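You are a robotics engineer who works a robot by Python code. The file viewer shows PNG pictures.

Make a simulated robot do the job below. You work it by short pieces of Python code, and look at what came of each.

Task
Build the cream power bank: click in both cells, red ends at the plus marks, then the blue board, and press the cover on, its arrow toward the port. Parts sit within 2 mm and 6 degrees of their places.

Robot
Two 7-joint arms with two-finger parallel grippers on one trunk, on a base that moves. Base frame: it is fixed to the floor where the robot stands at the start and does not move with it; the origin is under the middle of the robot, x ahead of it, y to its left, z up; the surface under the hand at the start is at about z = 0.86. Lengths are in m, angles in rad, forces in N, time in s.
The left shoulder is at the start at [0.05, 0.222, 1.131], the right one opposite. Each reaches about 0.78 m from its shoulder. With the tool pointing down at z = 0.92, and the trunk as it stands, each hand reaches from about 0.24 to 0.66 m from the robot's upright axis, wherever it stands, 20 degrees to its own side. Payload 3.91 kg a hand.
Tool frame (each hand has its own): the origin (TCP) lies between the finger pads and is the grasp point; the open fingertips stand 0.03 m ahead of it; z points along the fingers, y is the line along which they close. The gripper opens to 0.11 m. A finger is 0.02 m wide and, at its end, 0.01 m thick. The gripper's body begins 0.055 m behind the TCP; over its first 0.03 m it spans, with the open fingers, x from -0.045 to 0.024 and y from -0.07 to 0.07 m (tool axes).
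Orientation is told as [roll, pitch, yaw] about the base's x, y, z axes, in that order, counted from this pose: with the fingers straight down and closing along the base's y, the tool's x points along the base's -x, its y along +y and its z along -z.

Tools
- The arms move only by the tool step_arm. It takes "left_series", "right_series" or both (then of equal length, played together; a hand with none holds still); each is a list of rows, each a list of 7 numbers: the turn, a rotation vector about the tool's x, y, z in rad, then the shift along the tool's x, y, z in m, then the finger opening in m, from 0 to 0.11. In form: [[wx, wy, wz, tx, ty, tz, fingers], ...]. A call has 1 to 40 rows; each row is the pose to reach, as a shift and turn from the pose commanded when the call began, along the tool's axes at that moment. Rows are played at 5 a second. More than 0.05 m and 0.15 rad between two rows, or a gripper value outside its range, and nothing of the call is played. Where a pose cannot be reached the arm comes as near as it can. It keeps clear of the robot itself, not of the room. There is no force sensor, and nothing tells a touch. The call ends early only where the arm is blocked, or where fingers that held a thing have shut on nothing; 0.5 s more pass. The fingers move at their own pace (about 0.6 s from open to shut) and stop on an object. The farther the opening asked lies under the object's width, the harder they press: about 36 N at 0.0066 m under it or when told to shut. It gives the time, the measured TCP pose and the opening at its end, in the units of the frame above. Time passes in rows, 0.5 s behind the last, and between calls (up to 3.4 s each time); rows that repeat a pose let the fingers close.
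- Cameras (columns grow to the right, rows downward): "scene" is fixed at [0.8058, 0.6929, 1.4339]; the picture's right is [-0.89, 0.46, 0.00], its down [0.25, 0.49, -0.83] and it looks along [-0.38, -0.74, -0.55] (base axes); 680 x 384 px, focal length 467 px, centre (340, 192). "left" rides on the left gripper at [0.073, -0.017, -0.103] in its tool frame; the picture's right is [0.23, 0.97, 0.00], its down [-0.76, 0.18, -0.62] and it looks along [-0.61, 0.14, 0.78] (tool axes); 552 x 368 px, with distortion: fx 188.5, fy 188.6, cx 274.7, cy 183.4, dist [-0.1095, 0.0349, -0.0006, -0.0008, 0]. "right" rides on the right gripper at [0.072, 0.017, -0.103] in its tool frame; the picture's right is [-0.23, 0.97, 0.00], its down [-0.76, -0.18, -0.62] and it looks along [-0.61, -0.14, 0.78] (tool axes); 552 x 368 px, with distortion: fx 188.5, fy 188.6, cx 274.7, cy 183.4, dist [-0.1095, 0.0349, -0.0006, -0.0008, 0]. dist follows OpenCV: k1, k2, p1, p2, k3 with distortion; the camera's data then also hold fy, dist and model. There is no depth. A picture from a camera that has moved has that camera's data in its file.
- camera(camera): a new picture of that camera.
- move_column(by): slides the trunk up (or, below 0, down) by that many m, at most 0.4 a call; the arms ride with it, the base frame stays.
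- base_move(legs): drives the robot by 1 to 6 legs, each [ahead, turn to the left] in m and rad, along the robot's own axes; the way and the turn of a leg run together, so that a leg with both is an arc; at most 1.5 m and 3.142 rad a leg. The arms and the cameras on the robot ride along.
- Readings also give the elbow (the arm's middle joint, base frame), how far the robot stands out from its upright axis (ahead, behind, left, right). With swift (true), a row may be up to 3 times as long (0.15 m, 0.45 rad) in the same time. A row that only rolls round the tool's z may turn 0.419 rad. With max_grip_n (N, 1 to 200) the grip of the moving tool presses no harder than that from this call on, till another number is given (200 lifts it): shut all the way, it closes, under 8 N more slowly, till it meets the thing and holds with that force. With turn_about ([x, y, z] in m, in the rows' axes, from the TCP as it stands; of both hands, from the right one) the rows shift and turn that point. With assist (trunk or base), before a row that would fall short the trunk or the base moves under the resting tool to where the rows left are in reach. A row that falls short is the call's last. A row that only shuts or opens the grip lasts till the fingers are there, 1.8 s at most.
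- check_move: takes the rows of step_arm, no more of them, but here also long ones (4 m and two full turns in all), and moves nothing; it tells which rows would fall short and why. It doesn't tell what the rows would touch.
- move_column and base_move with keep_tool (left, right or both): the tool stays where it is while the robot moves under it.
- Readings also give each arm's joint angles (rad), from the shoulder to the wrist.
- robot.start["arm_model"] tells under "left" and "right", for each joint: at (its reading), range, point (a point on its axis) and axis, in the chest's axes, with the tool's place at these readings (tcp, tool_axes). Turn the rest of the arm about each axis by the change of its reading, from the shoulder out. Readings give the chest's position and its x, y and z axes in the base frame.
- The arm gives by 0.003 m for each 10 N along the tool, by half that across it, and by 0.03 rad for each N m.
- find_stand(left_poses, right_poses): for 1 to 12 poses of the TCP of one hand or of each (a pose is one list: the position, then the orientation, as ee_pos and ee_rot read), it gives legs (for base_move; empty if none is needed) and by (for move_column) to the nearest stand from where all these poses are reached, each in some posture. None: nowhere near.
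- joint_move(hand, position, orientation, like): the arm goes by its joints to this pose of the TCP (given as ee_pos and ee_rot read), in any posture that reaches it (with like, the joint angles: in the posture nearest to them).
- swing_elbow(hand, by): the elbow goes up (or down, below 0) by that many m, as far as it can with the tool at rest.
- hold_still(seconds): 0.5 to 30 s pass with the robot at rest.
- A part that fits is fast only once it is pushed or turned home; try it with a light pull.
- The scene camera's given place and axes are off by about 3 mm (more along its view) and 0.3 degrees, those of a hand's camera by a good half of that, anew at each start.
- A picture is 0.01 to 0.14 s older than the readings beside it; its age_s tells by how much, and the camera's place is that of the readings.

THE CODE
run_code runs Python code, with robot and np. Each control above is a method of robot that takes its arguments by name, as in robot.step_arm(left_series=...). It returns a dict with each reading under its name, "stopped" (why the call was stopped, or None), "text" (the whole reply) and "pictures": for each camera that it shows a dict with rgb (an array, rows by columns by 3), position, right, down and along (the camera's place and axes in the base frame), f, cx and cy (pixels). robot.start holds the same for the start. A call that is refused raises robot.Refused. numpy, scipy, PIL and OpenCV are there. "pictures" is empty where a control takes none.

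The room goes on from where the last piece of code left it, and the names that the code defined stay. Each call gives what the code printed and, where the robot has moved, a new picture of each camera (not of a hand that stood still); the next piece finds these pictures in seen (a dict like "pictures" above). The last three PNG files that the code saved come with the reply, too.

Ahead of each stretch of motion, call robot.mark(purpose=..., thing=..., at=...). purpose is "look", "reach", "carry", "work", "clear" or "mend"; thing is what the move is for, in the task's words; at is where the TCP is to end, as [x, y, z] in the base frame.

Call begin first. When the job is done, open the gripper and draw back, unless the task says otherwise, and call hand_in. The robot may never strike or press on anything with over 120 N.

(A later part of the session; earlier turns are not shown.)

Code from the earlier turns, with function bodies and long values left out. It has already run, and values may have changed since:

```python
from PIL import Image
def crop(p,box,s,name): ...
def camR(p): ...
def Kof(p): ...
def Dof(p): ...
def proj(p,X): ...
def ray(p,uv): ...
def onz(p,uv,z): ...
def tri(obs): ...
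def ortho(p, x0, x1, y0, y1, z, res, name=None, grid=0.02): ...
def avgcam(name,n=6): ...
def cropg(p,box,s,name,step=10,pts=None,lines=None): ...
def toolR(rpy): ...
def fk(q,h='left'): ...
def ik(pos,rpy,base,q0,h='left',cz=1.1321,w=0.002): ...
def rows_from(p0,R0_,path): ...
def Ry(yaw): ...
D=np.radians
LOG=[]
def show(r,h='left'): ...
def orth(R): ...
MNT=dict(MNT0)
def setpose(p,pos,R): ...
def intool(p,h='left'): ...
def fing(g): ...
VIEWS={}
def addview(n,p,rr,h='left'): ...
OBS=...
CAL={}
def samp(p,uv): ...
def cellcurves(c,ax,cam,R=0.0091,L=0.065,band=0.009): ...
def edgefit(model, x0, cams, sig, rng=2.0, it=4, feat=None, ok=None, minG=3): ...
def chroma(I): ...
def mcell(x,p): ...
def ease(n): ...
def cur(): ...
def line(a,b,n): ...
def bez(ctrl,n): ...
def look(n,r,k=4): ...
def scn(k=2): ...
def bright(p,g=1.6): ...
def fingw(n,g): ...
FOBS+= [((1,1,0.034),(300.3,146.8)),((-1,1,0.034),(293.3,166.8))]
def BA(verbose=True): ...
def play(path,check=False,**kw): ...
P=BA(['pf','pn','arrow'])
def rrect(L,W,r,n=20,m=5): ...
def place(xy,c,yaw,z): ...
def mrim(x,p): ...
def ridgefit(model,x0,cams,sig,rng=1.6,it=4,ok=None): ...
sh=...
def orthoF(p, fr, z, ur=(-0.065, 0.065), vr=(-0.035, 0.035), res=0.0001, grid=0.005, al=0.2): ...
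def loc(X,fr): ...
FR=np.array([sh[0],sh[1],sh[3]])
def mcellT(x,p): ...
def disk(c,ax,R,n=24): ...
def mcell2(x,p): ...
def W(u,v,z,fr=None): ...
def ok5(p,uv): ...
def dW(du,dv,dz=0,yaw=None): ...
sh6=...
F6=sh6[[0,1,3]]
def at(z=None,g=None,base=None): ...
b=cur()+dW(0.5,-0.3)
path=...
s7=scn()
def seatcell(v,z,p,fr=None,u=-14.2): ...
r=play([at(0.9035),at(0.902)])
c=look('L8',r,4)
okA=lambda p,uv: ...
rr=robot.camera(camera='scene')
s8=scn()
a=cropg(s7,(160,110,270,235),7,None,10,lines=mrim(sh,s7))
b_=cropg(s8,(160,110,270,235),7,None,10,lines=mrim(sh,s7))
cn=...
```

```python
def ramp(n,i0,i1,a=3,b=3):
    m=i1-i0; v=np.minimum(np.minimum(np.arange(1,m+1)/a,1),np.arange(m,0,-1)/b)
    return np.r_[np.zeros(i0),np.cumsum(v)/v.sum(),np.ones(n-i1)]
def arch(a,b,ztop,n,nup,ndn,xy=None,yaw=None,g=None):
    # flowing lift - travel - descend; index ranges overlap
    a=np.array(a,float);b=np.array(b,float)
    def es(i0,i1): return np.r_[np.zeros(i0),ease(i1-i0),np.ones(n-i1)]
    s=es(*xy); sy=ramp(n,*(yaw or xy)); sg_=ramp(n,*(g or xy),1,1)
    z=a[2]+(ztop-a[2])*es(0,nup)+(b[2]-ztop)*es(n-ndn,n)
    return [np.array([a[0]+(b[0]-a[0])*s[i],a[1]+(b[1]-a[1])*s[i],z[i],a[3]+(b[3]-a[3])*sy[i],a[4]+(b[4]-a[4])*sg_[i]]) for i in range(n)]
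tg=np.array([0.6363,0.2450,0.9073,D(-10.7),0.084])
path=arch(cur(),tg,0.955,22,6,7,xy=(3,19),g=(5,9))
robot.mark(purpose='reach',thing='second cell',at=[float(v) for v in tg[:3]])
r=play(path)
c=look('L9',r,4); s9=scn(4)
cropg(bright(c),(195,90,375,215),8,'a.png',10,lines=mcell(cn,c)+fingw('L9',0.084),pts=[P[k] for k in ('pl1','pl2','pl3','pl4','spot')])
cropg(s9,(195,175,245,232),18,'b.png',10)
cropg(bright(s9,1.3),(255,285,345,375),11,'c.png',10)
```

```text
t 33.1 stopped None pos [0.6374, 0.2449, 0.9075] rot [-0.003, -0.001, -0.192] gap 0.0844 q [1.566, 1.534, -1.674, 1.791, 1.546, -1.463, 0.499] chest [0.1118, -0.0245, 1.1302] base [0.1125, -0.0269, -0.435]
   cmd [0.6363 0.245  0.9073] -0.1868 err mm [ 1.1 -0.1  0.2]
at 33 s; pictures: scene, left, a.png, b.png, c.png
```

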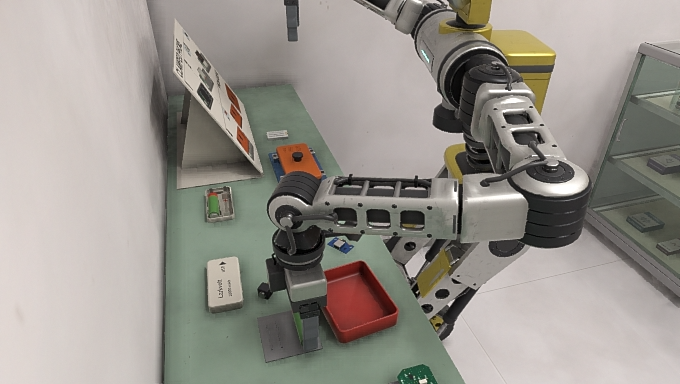

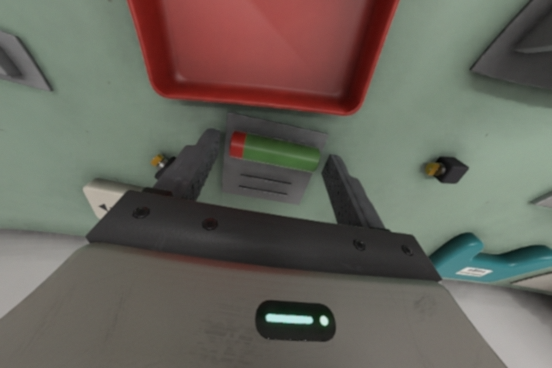

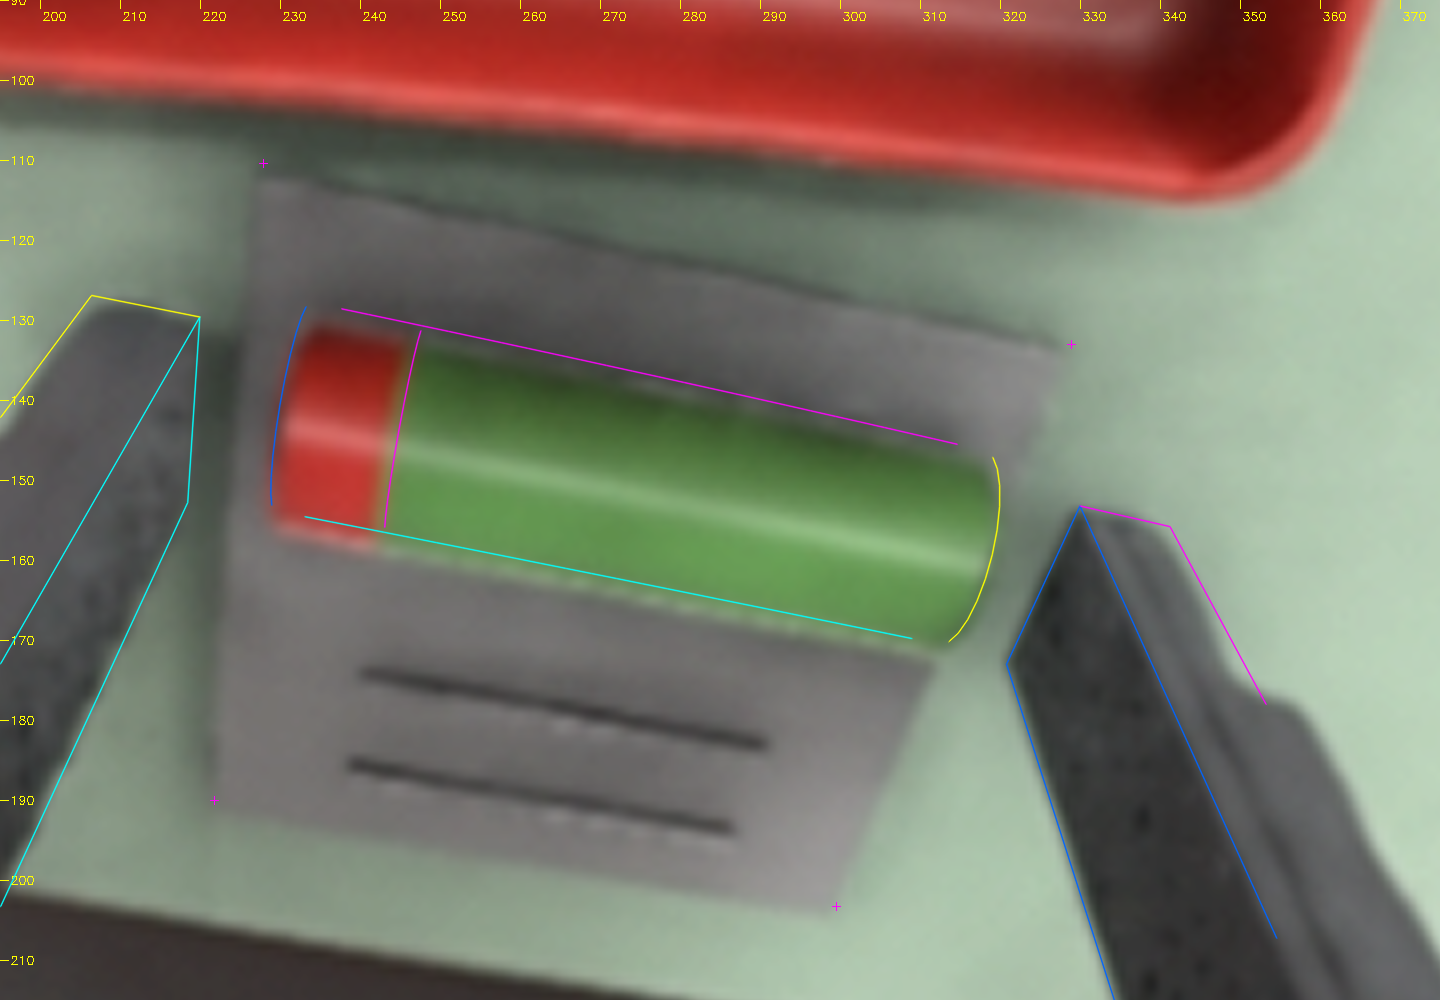

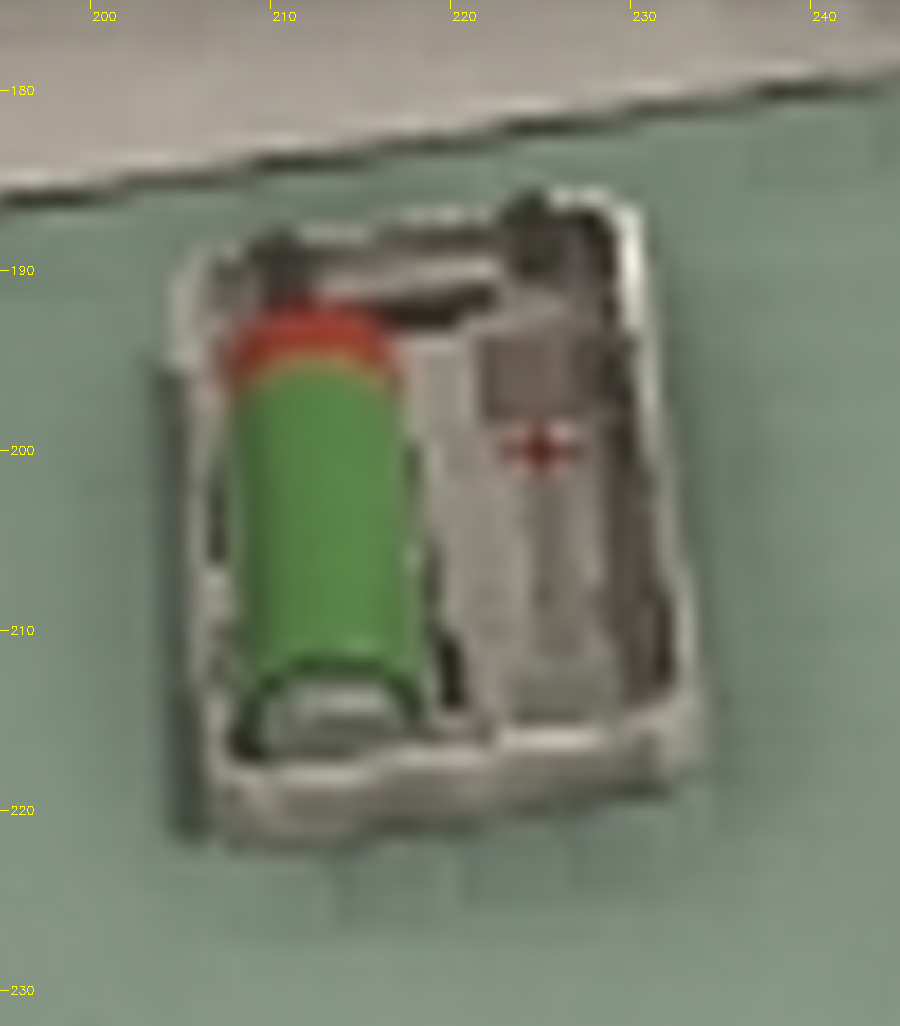

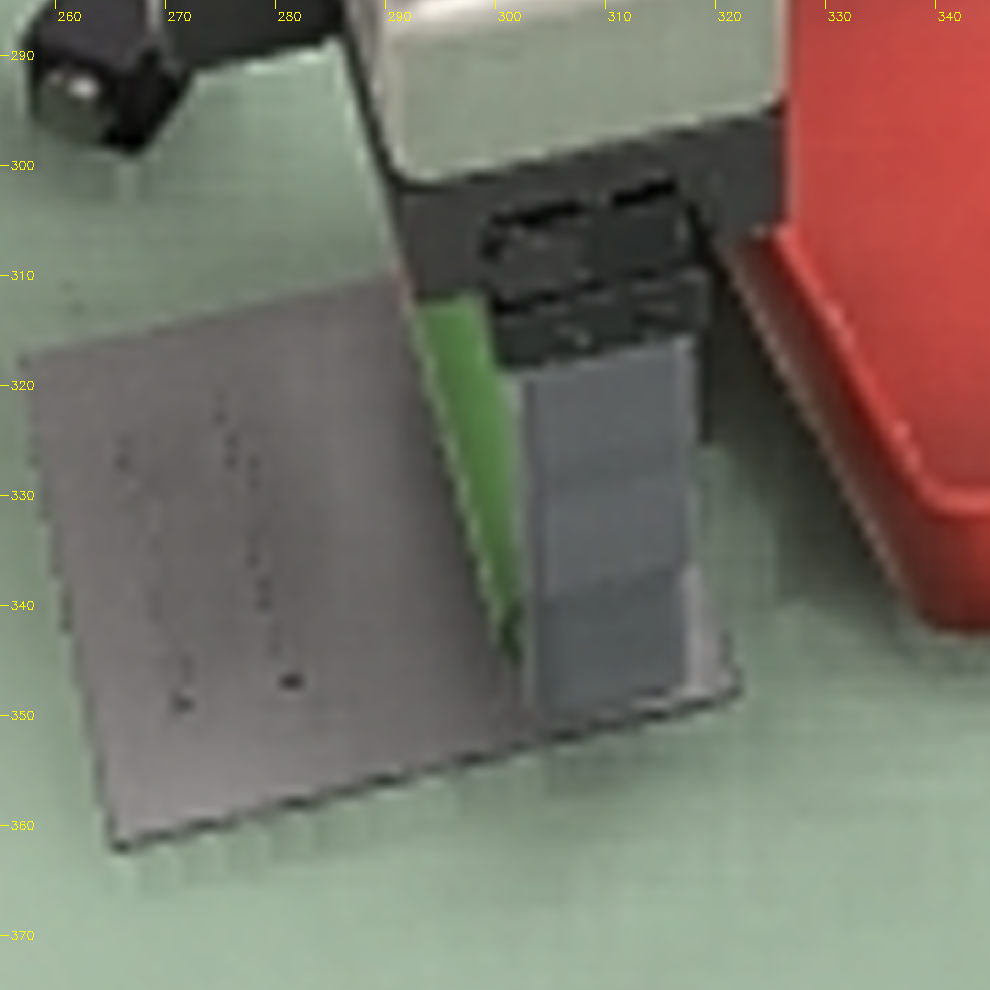

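```python
OBS['pl1']['L9']=(221.6,190.9);OBS['pl4']['L9']=(227.0,111.7);OBS['pl3']['L9']=(328.2,134);OBS['pl2']['L9']=(298.8,204.6)
FOBS+=[((1,1,0.0844),(330,153.3)),((-1,1,0.0844),(321,172.6))]
for n in ('L5','L6','L7','L8'): VIEWS.pop(n,None)
P=BA(['pl1','pl2','pl3','pl4','pf','pn'])
cn=edgefit(mcell,[0.6372,0.2445,0.873,D(-100.6),.0105,.0695,.01,0],[CAL['S'],CAL['L2'],CAL['L9']],[.01,.01,.01,.1,.001,.001,.001,1e-4],feat=chroma)
def tcpof(n):
    R=camR(CAL[n])@MNT['left'][1].T; return CAL[n]['position']-R@MNT['left'][0],R
t,R=tcpof('L9'); print('cell in tool',R.T@(cn[:3]-t))
sh=ridgefit(mrim,sh,[CAL['S'],CAL['L4']],[.005,.005,.005,.05,.005,.005,.002])
def withS(s): q=dict(CAL['S']);q['rgb']=s['rgb'];return q
shS=ridgefit(mrim,sh,[CAL['S']],[.005,.005,1e-6,.05,1e-6,1e-6,1e-6])
sh9=ridgefit(mrim,sh+[-0.001,-0.004,0,0,0,0,0],[withS(s9)],[.005,.005,1e-6,.05,1e-6,1e-6,1e-6])
FR=(sh+sh9-shS)[[0,1,3]];print(FR)
```

```text
cost 30.419660763957523 97
left [-0.0007  0.0005  0.001  -0.0005 -0.0012  0.    ] [0.0005 0.0003 0.0006 0.0017 0.002  0.0014]
right [ 0.0007  0.0006 -0.0009  0.0006  0.001   0.0012]
scene [ 0.0017 -0.0012 -0.0031  0.0038  0.0025 -0.003 ]
table,gap,w [ 0.8614  0.0016 -0.0004] [0.0008 0.0002 0.0001]
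L0 [ 0.5  0.1  0.3 -0.1 -1.6  0.7]; R0 [-0.1  0.1  0.1 -0.3  0.3 -0.5]; L1 [-0.1  0.1 -0.1  0.3  0.7 -0.2]; R1 [-0. -0. -0.  0.  0. -0.]; L2 [-0.5 -0.4  0.2 -0.2  0.1  2.1]; L3 [ 0.5  0.5  0.   0.1 -0.3 -0.3]; L4 [ 0.1 -0.4 -0.1 -0.4 -0.  -0.1]; L9 [-0.4  0.2 -0.3 -0.1  0.4 -0.2]; 
pl1 [0.6922 0.192  0.8625] {'S': [0.0, 0.2], 'L2': [-0.2, 0.1], 'L3': [0.1, -0.0], 'L9': [-0.2, 0.0]}
pl2 [0.708  0.2745 0.8627] {'S': [-0.2, -0.0], 'L2': [-0.0, -0.0], 'L9': [0.1, -0.2]}
pl3 [0.6255 0.2896 0.8625] {'S': [-0.0, 0.2], 'L2': [0.3, -0.3], 'L1': [0.3, 0.3], 'L9': [0.0, 0.0]}
pl4 [0.6101 0.2074 0.863 ] {'S': [0.3, 0.1], 'L2': [0.1, -0.3], 'L3': [-0.1, -0.0], 'L9': [0.1, 0.0]}
pf [ 0.6734 -0.1454  0.8641] {'S': [0.2, 0.1], 'R0': [-0.1, 0.1], 'L4': [-0.0, 0.0]}
pn [ 0.6488 -0.1402  0.864 ] {'S': [0.0, 0.0], 'R0': [-0.0, 0.1], 'L4': [-0.0, -0.0]}
n 245 med px 0.22 x [ 0.6374  0.2451  0.8745 -1.7573  0.0102  0.0688  0.0101 -0.    ]
cell in tool [-0.0004  0.0002  0.0327]
n 267 med px 0.1 x [ 0.6638 -0.1276  0.8735 -1.7721  0.1096  0.0519  0.0077] -101.53277945590732
n 133 med px 0.1 x [ 0.6638 -0.1274  0.8735 -1.7726  0.1096  0.0519  0.0077] -101.56309376656499
n 134 med px 0.2 x [ 0.6626 -0.1303  0.8735 -1.7819  0.1096  0.0519  0.0077] -102.09341407565933
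[ 0.6626 -0.1306 -1.7813]
at 33 s; pictures: none, as the robot has not moved
```

```python
r=play([at(0.9085,0.075),at(0.9085,0.0)],max_grip_n=25)
if 0.066<r['left_finger_gap']<0.073:
    tg=np.r_[W(-14.0,-12.3,0.926)-[0.0005,0,0],FR[2]+np.pi/2,0]
    robot.mark(purpose='carry',thing='second cell',at=[float(tg[0]),float(tg[1]),0.908])
    r=play(arch(cur(),tg,0.955,21,6,6,xy=(3,19)))
    c=look('L10',r,6); s10=scn(2); VIEWS10=VIEWS.pop('L10')
    cropg(bright(c,1.5),(165,95,345,205),8,'a.png',10,lines=mrim(np.r_[FR[:2],sh[2],FR[2],sh[4:]],c))
    cropg(s10,(185,170,255,232),14,'b.png',10)
```

```text
t 34.5 stopped None pos [0.6373, 0.246, 0.9081] rot [-0.003, -0.002, -0.186] gap 0.069 q [1.566, 1.534, -1.672, 1.791, 1.548, -1.464, 0.506] chest [0.1118, -0.0245, 1.1302] base [0.1125, -0.0269, -0.435]
   cmd [0.6363 0.245  0.9085] -0.1868 err mm [ 1.   1.  -0.4]
t 39.2 stopped None pos [0.6545, -0.1154, 0.9277] rot [-0.003, 0.004, -0.21] gap 0.069 q [1.585, 0.492, -1.625, 1.323, 1.6, -1.525, 1.052] chest [0.1121, -0.0243, 1.1266] base [0.1125, -0.0269, -0.435]
   cmd [ 0.653  -0.1143  0.926 ] -0.2105 err mm [ 1.5 -1.1  1.7]
at 39 s; pictures: scene, left, a.png, b.png
```

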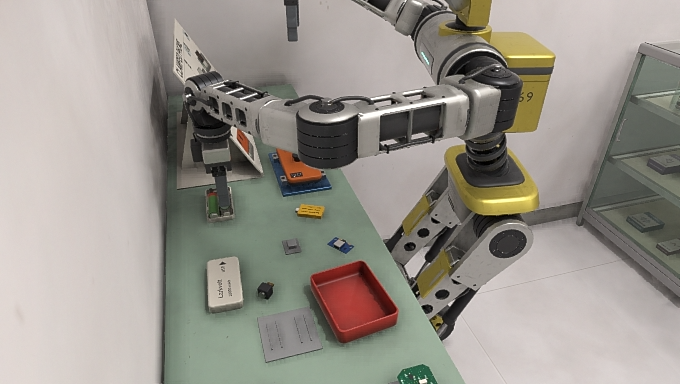

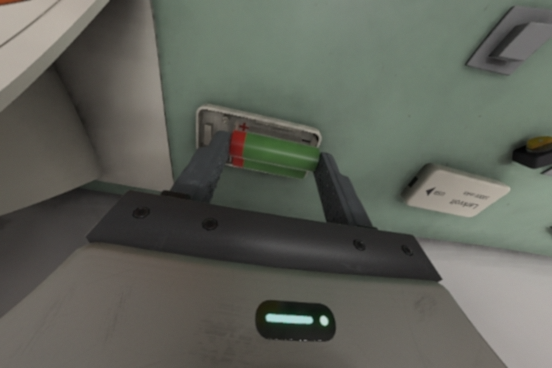

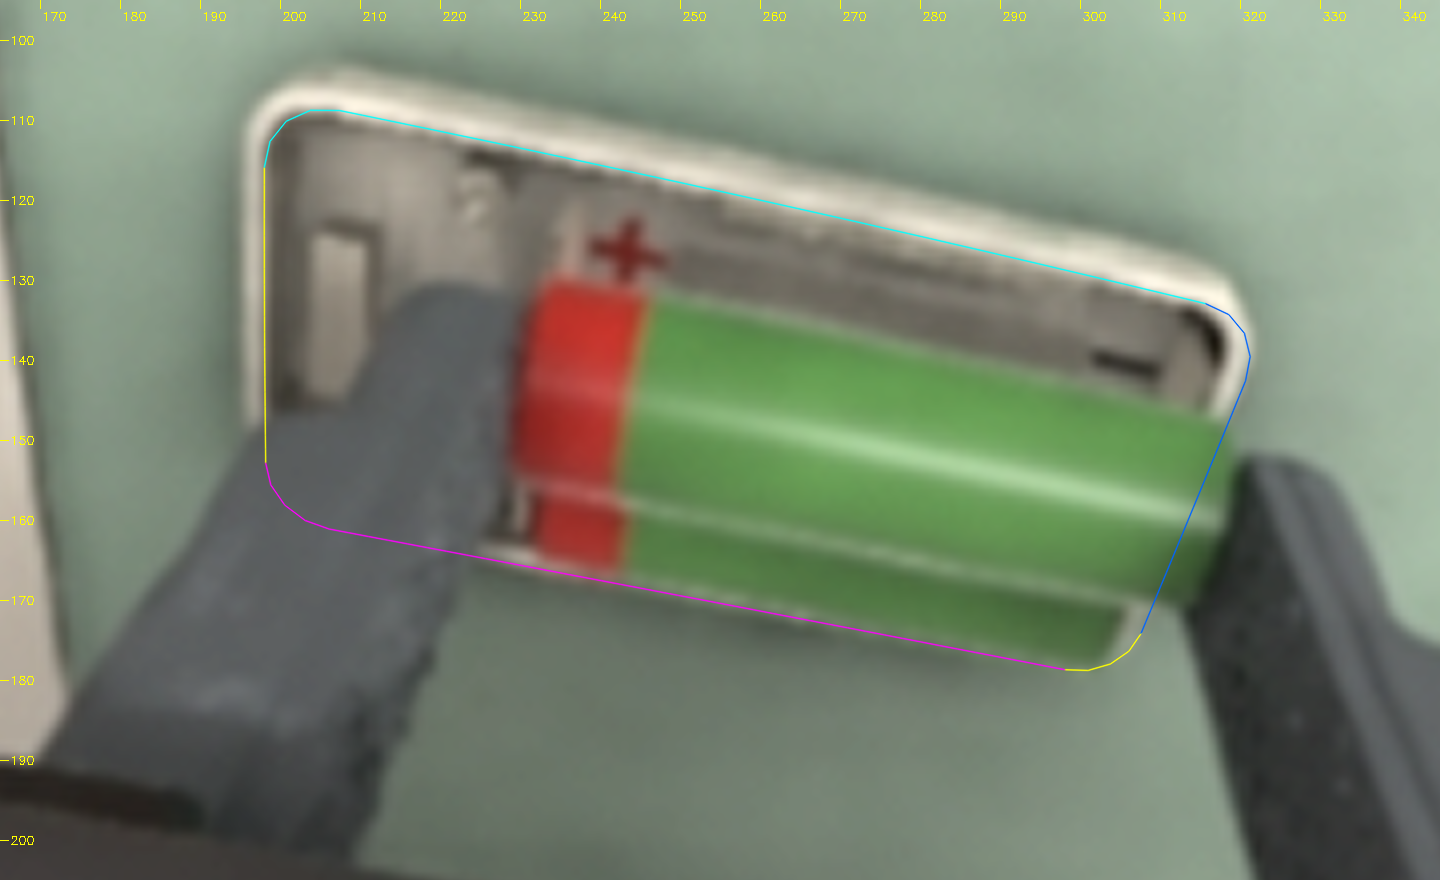

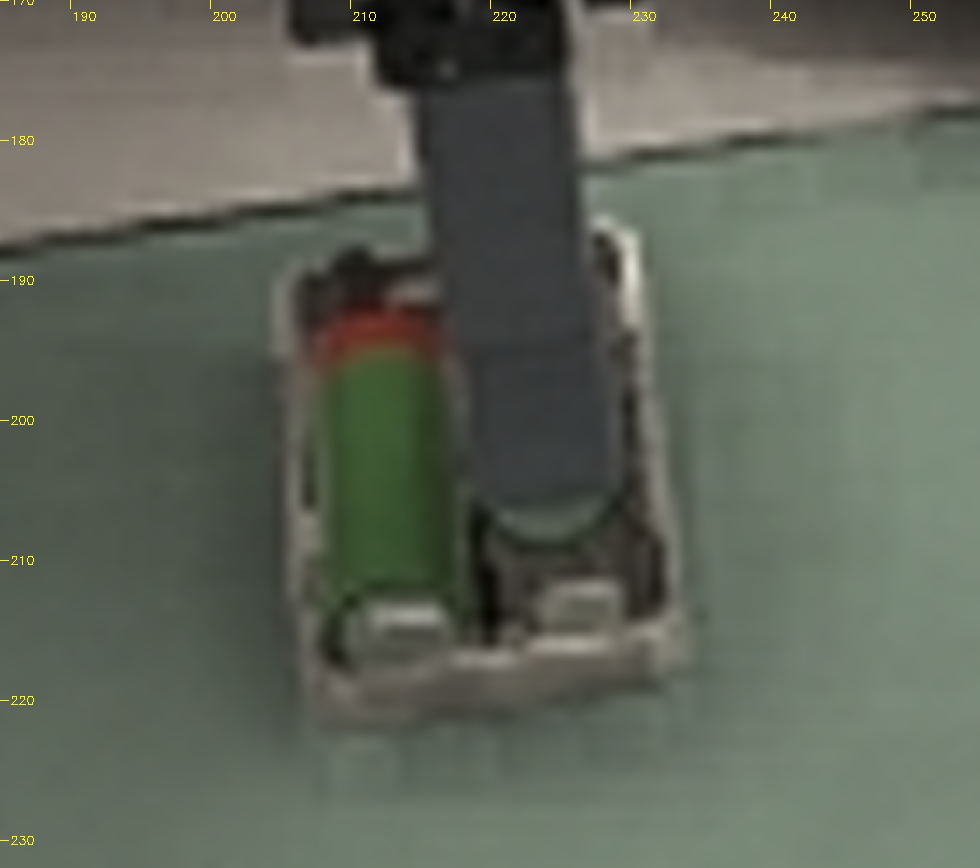

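```python
c=CAL['L10'];h,p_,t,R=VIEWS10
ok=lambda p,uv:(uv[:,1]<146)|((uv[:,0]>225)&(uv[:,0]<231))|((uv[:,0]>303)&(uv[:,1]>172))
s10f=ridgefit(mrim,np.r_[FR[:2]-[0.0015,0.001],sh[2],FR[2],sh[4:]],[c],[.003,.003,.001,.02,3e-4,3e-4,1e-4],rng=2.0,ok=ok)
F10=s10f[[0,1,3]]
zf=s10f[2]-0.0094
pp=onz(c,(243.3,126.6),zf);pm=onz(c,(305.7,140.5),zf)
print('plus',loc(pp,F10),'minus',loc(pm,F10))
ct=intool(p_)
ch2=edgefit(mcellT,[-0.0004,0,0.034,-np.pi/2,.0103,.069,.01,0],[ct],[.003,.001,.0003,.02,.0005,.0005,.001,.002],feat=chroma,ok=lambda p,uv: uv[:,1]<0.2*(uv[:,0]-230)+153)
print('tcp',loc(t,F10),'cell',loc(t+R@ch2[:3],F10))
Image.fromarray(np.vstack([orthoF(bright(c,1.5),F10,zf),orthoF(bright(c,1.5),F10,(t+R@ch2[:3])[2])])).save('b.png')
cropg(bright(c,1.5),(185,95,345,190),9,'a.png',10,lines=mrim(s10f,c)+[l@R.T+t for l in mcellT(ch2,ct)]+seatcell(12.4,zf+0.0103,c,F10))
```

```text
n 74 med px 0.1 x [ 0.6614 -0.1317  0.8731 -1.7793  0.1095  0.052   0.0077] -101.94745078416315
plus [ 15.2 -11.9 863.7] minus [-45.  -11.7 863.7]
n 52 med px 0.18 x [-0.0008  0.0001  0.034  -1.5755  0.0103  0.069   0.01    0.0001]
tcp [-14.5 -10.1 927.7] cell [-14.5  -9.4 893.7]
at 39 s; pictures: b.png, a.png
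```

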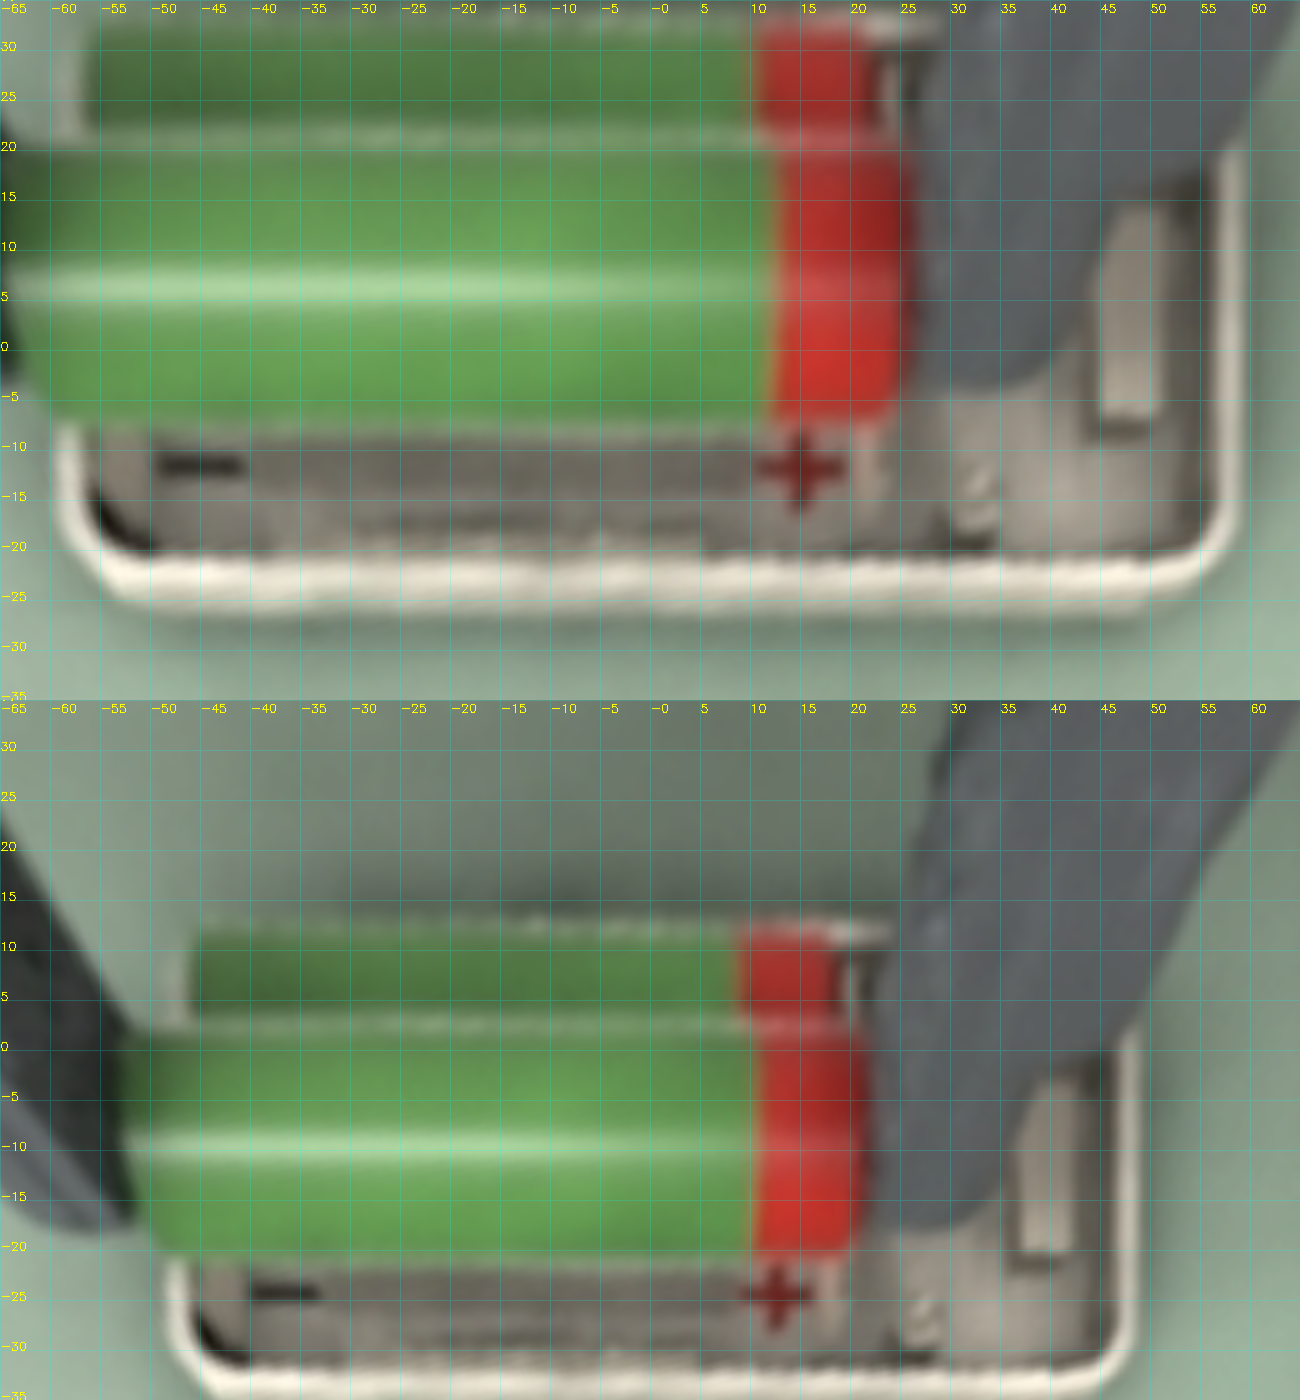

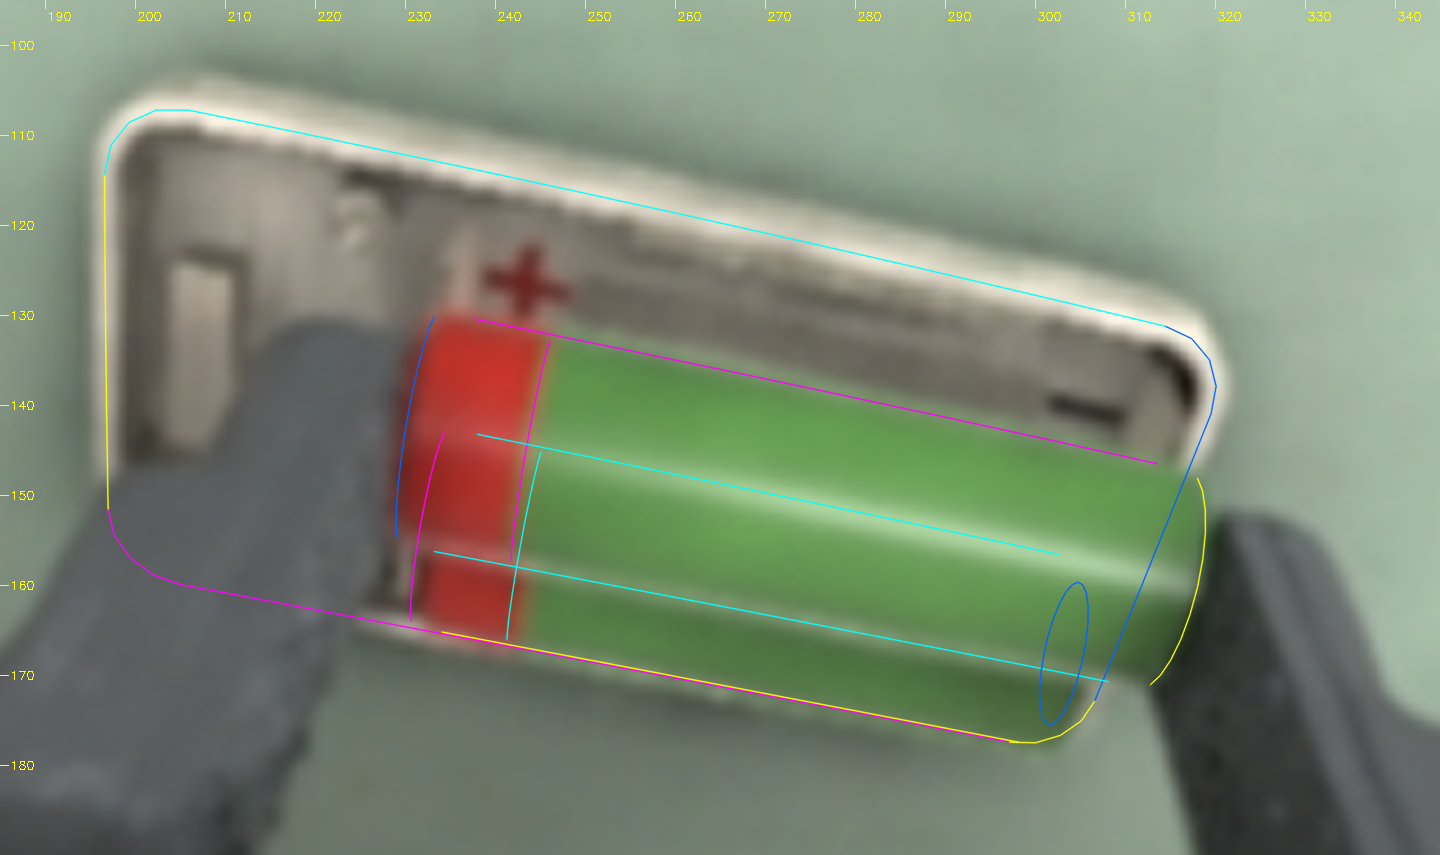

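```python
a=cur(); tg=a+dW(-0.5,-2.7); tg[2]=0.908
robot.mark(purpose='work',thing='second cell',at=[float(v) for v in tg[:3]])
path=bez([a,tg+[0,0,0.017,0,0],tg+[0,0,0.008,0,0],tg],6)+[at(z,None,tg) for z in (0.9045,0.9015,0.9005,0.9035,0.9065)]
r=play(path)
def look2(n,r,k=4):
    c=look(n,r,k); VX[n]=VIEWS.pop(n); return c,VX[n][2],VX[n][3]
VX={}
c,t,R=look2('L11',r); s11=scn(2)
cropg(bright(c,1.5),(175,95,345,200),8.5,'a.png',10,lines=mrim(s10f,c)+[l@R.T+t for l in mcellT(ch2,ct)])
cropg(s11,(185,170,255,232),14,'b.png',10)
```

```text
t 41.6 stopped None pos [0.6519, -0.1143, 0.9081] rot [0.0, -0.006, -0.207] gap 0.069 q [1.55, 0.494, -1.634, 1.339, 1.564, -1.494, 1.07] chest [0.1119, -0.0241, 1.1265] base [0.1125, -0.0269, -0.435]
   cmd [ 0.6505 -0.1132  0.9065] -0.2105 err mm [ 1.4 -1.1  1.6]
at 42 s; pictures: scene, left, a.png, b.png
```

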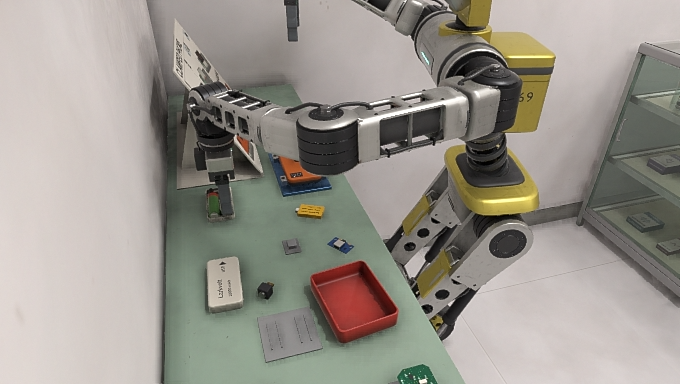

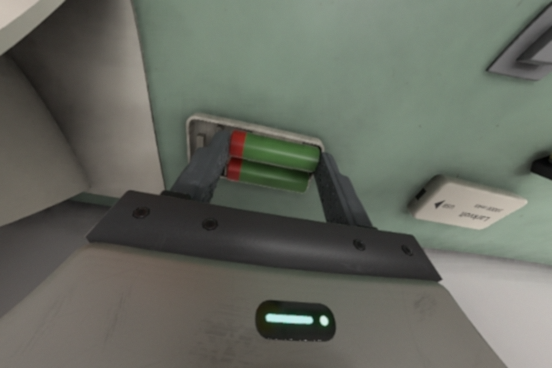

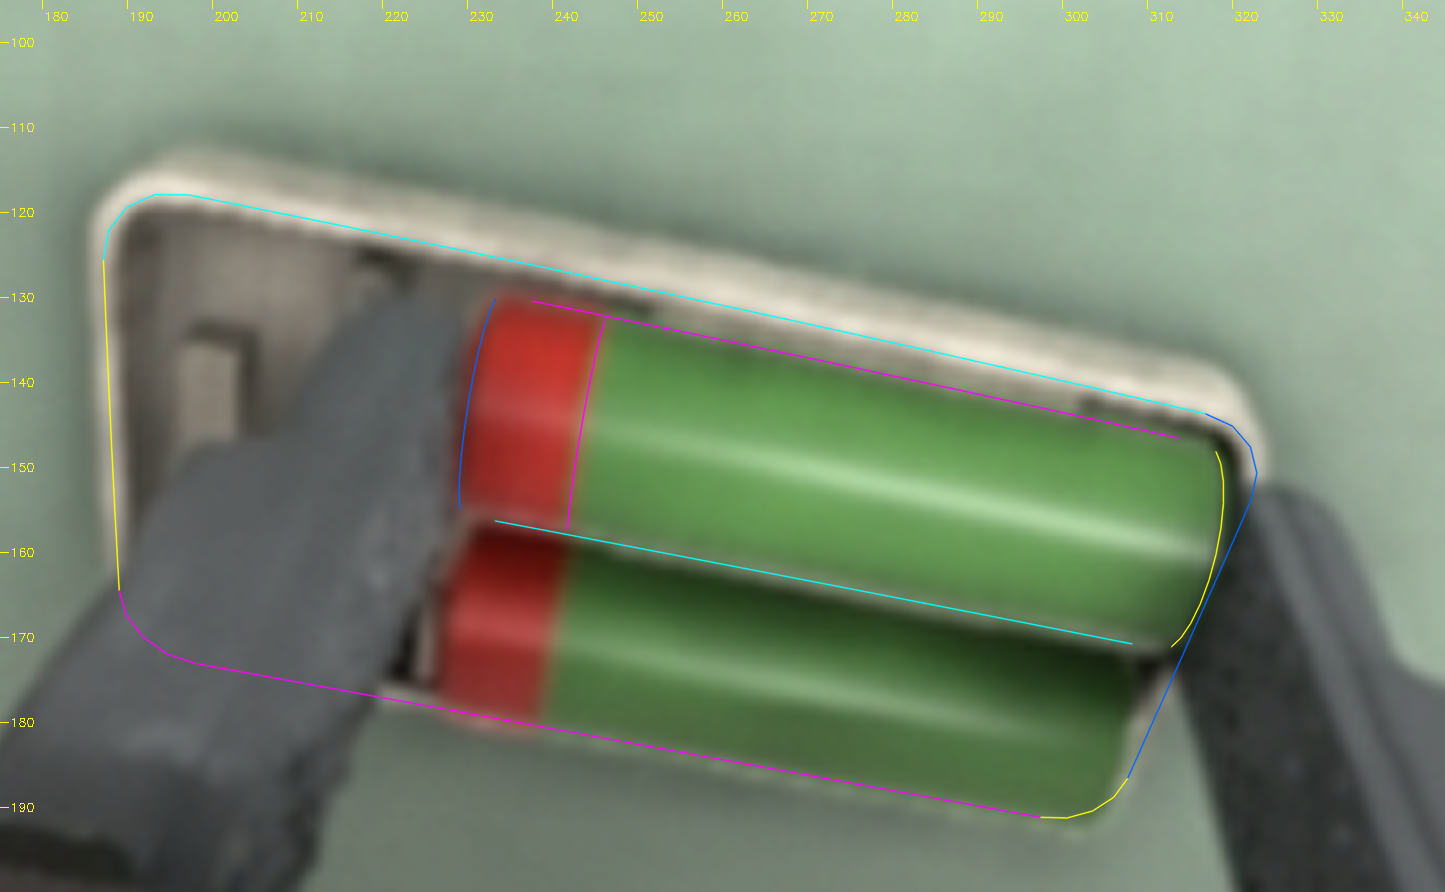

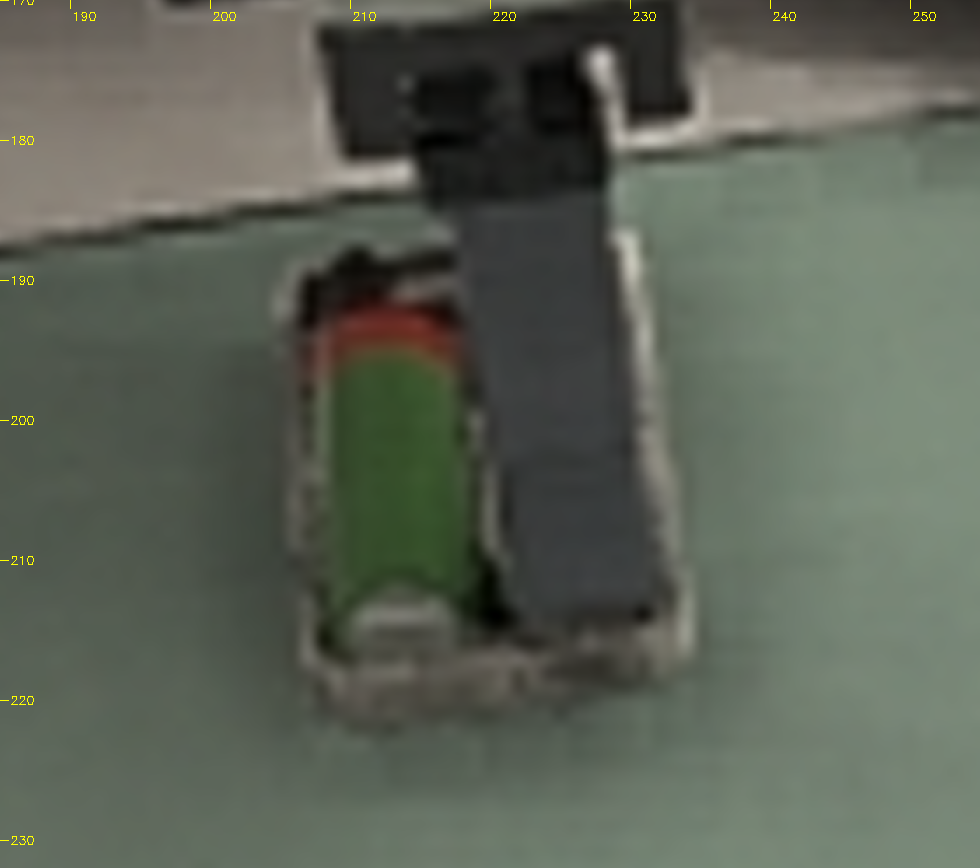

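```python
robot.mark(purpose='work',thing='second cell',at=[0.651,-0.113,0.913])
r=play([at(0.909),at(0.912),at(0.913)])
c,t,R=look2('L12',r); s12=scn(2)
a=cropg(bright(CAL['L11'],1.5),(175,100,345,200),7,None,10);b=cropg(bright(c,1.5),(175,100,345,200),7,None,10,lines=mrim(s10f,c))
Image.fromarray(np.vstack([a,b])).save('a.png')
Image.fromarray(np.hstack([cropg(s,(190,170,245,232),13,None,10) for s in (s11,s12)])).save('b.png')
cropg(bright(CAL['L10'],1.2),(0,0,200,220),5,'c.png',10)
```

```text
t 42.6 stopped None pos [0.649, -0.1132, 0.9127] rot [0.005, -0.001, -0.21] gap 0.069 q [1.557, 0.497, -1.628, 1.346, 1.573, -1.508, 1.072] chest [0.1121, -0.0242, 1.1266] base [0.1125, -0.0269, -0.435]
   cmd [ 0.6505 -0.1132  0.913 ] -0.2105 err mm [-1.5  0.  -0.3]
at 43 s; pictures: scene, left, a.png, b.png, c.png
```

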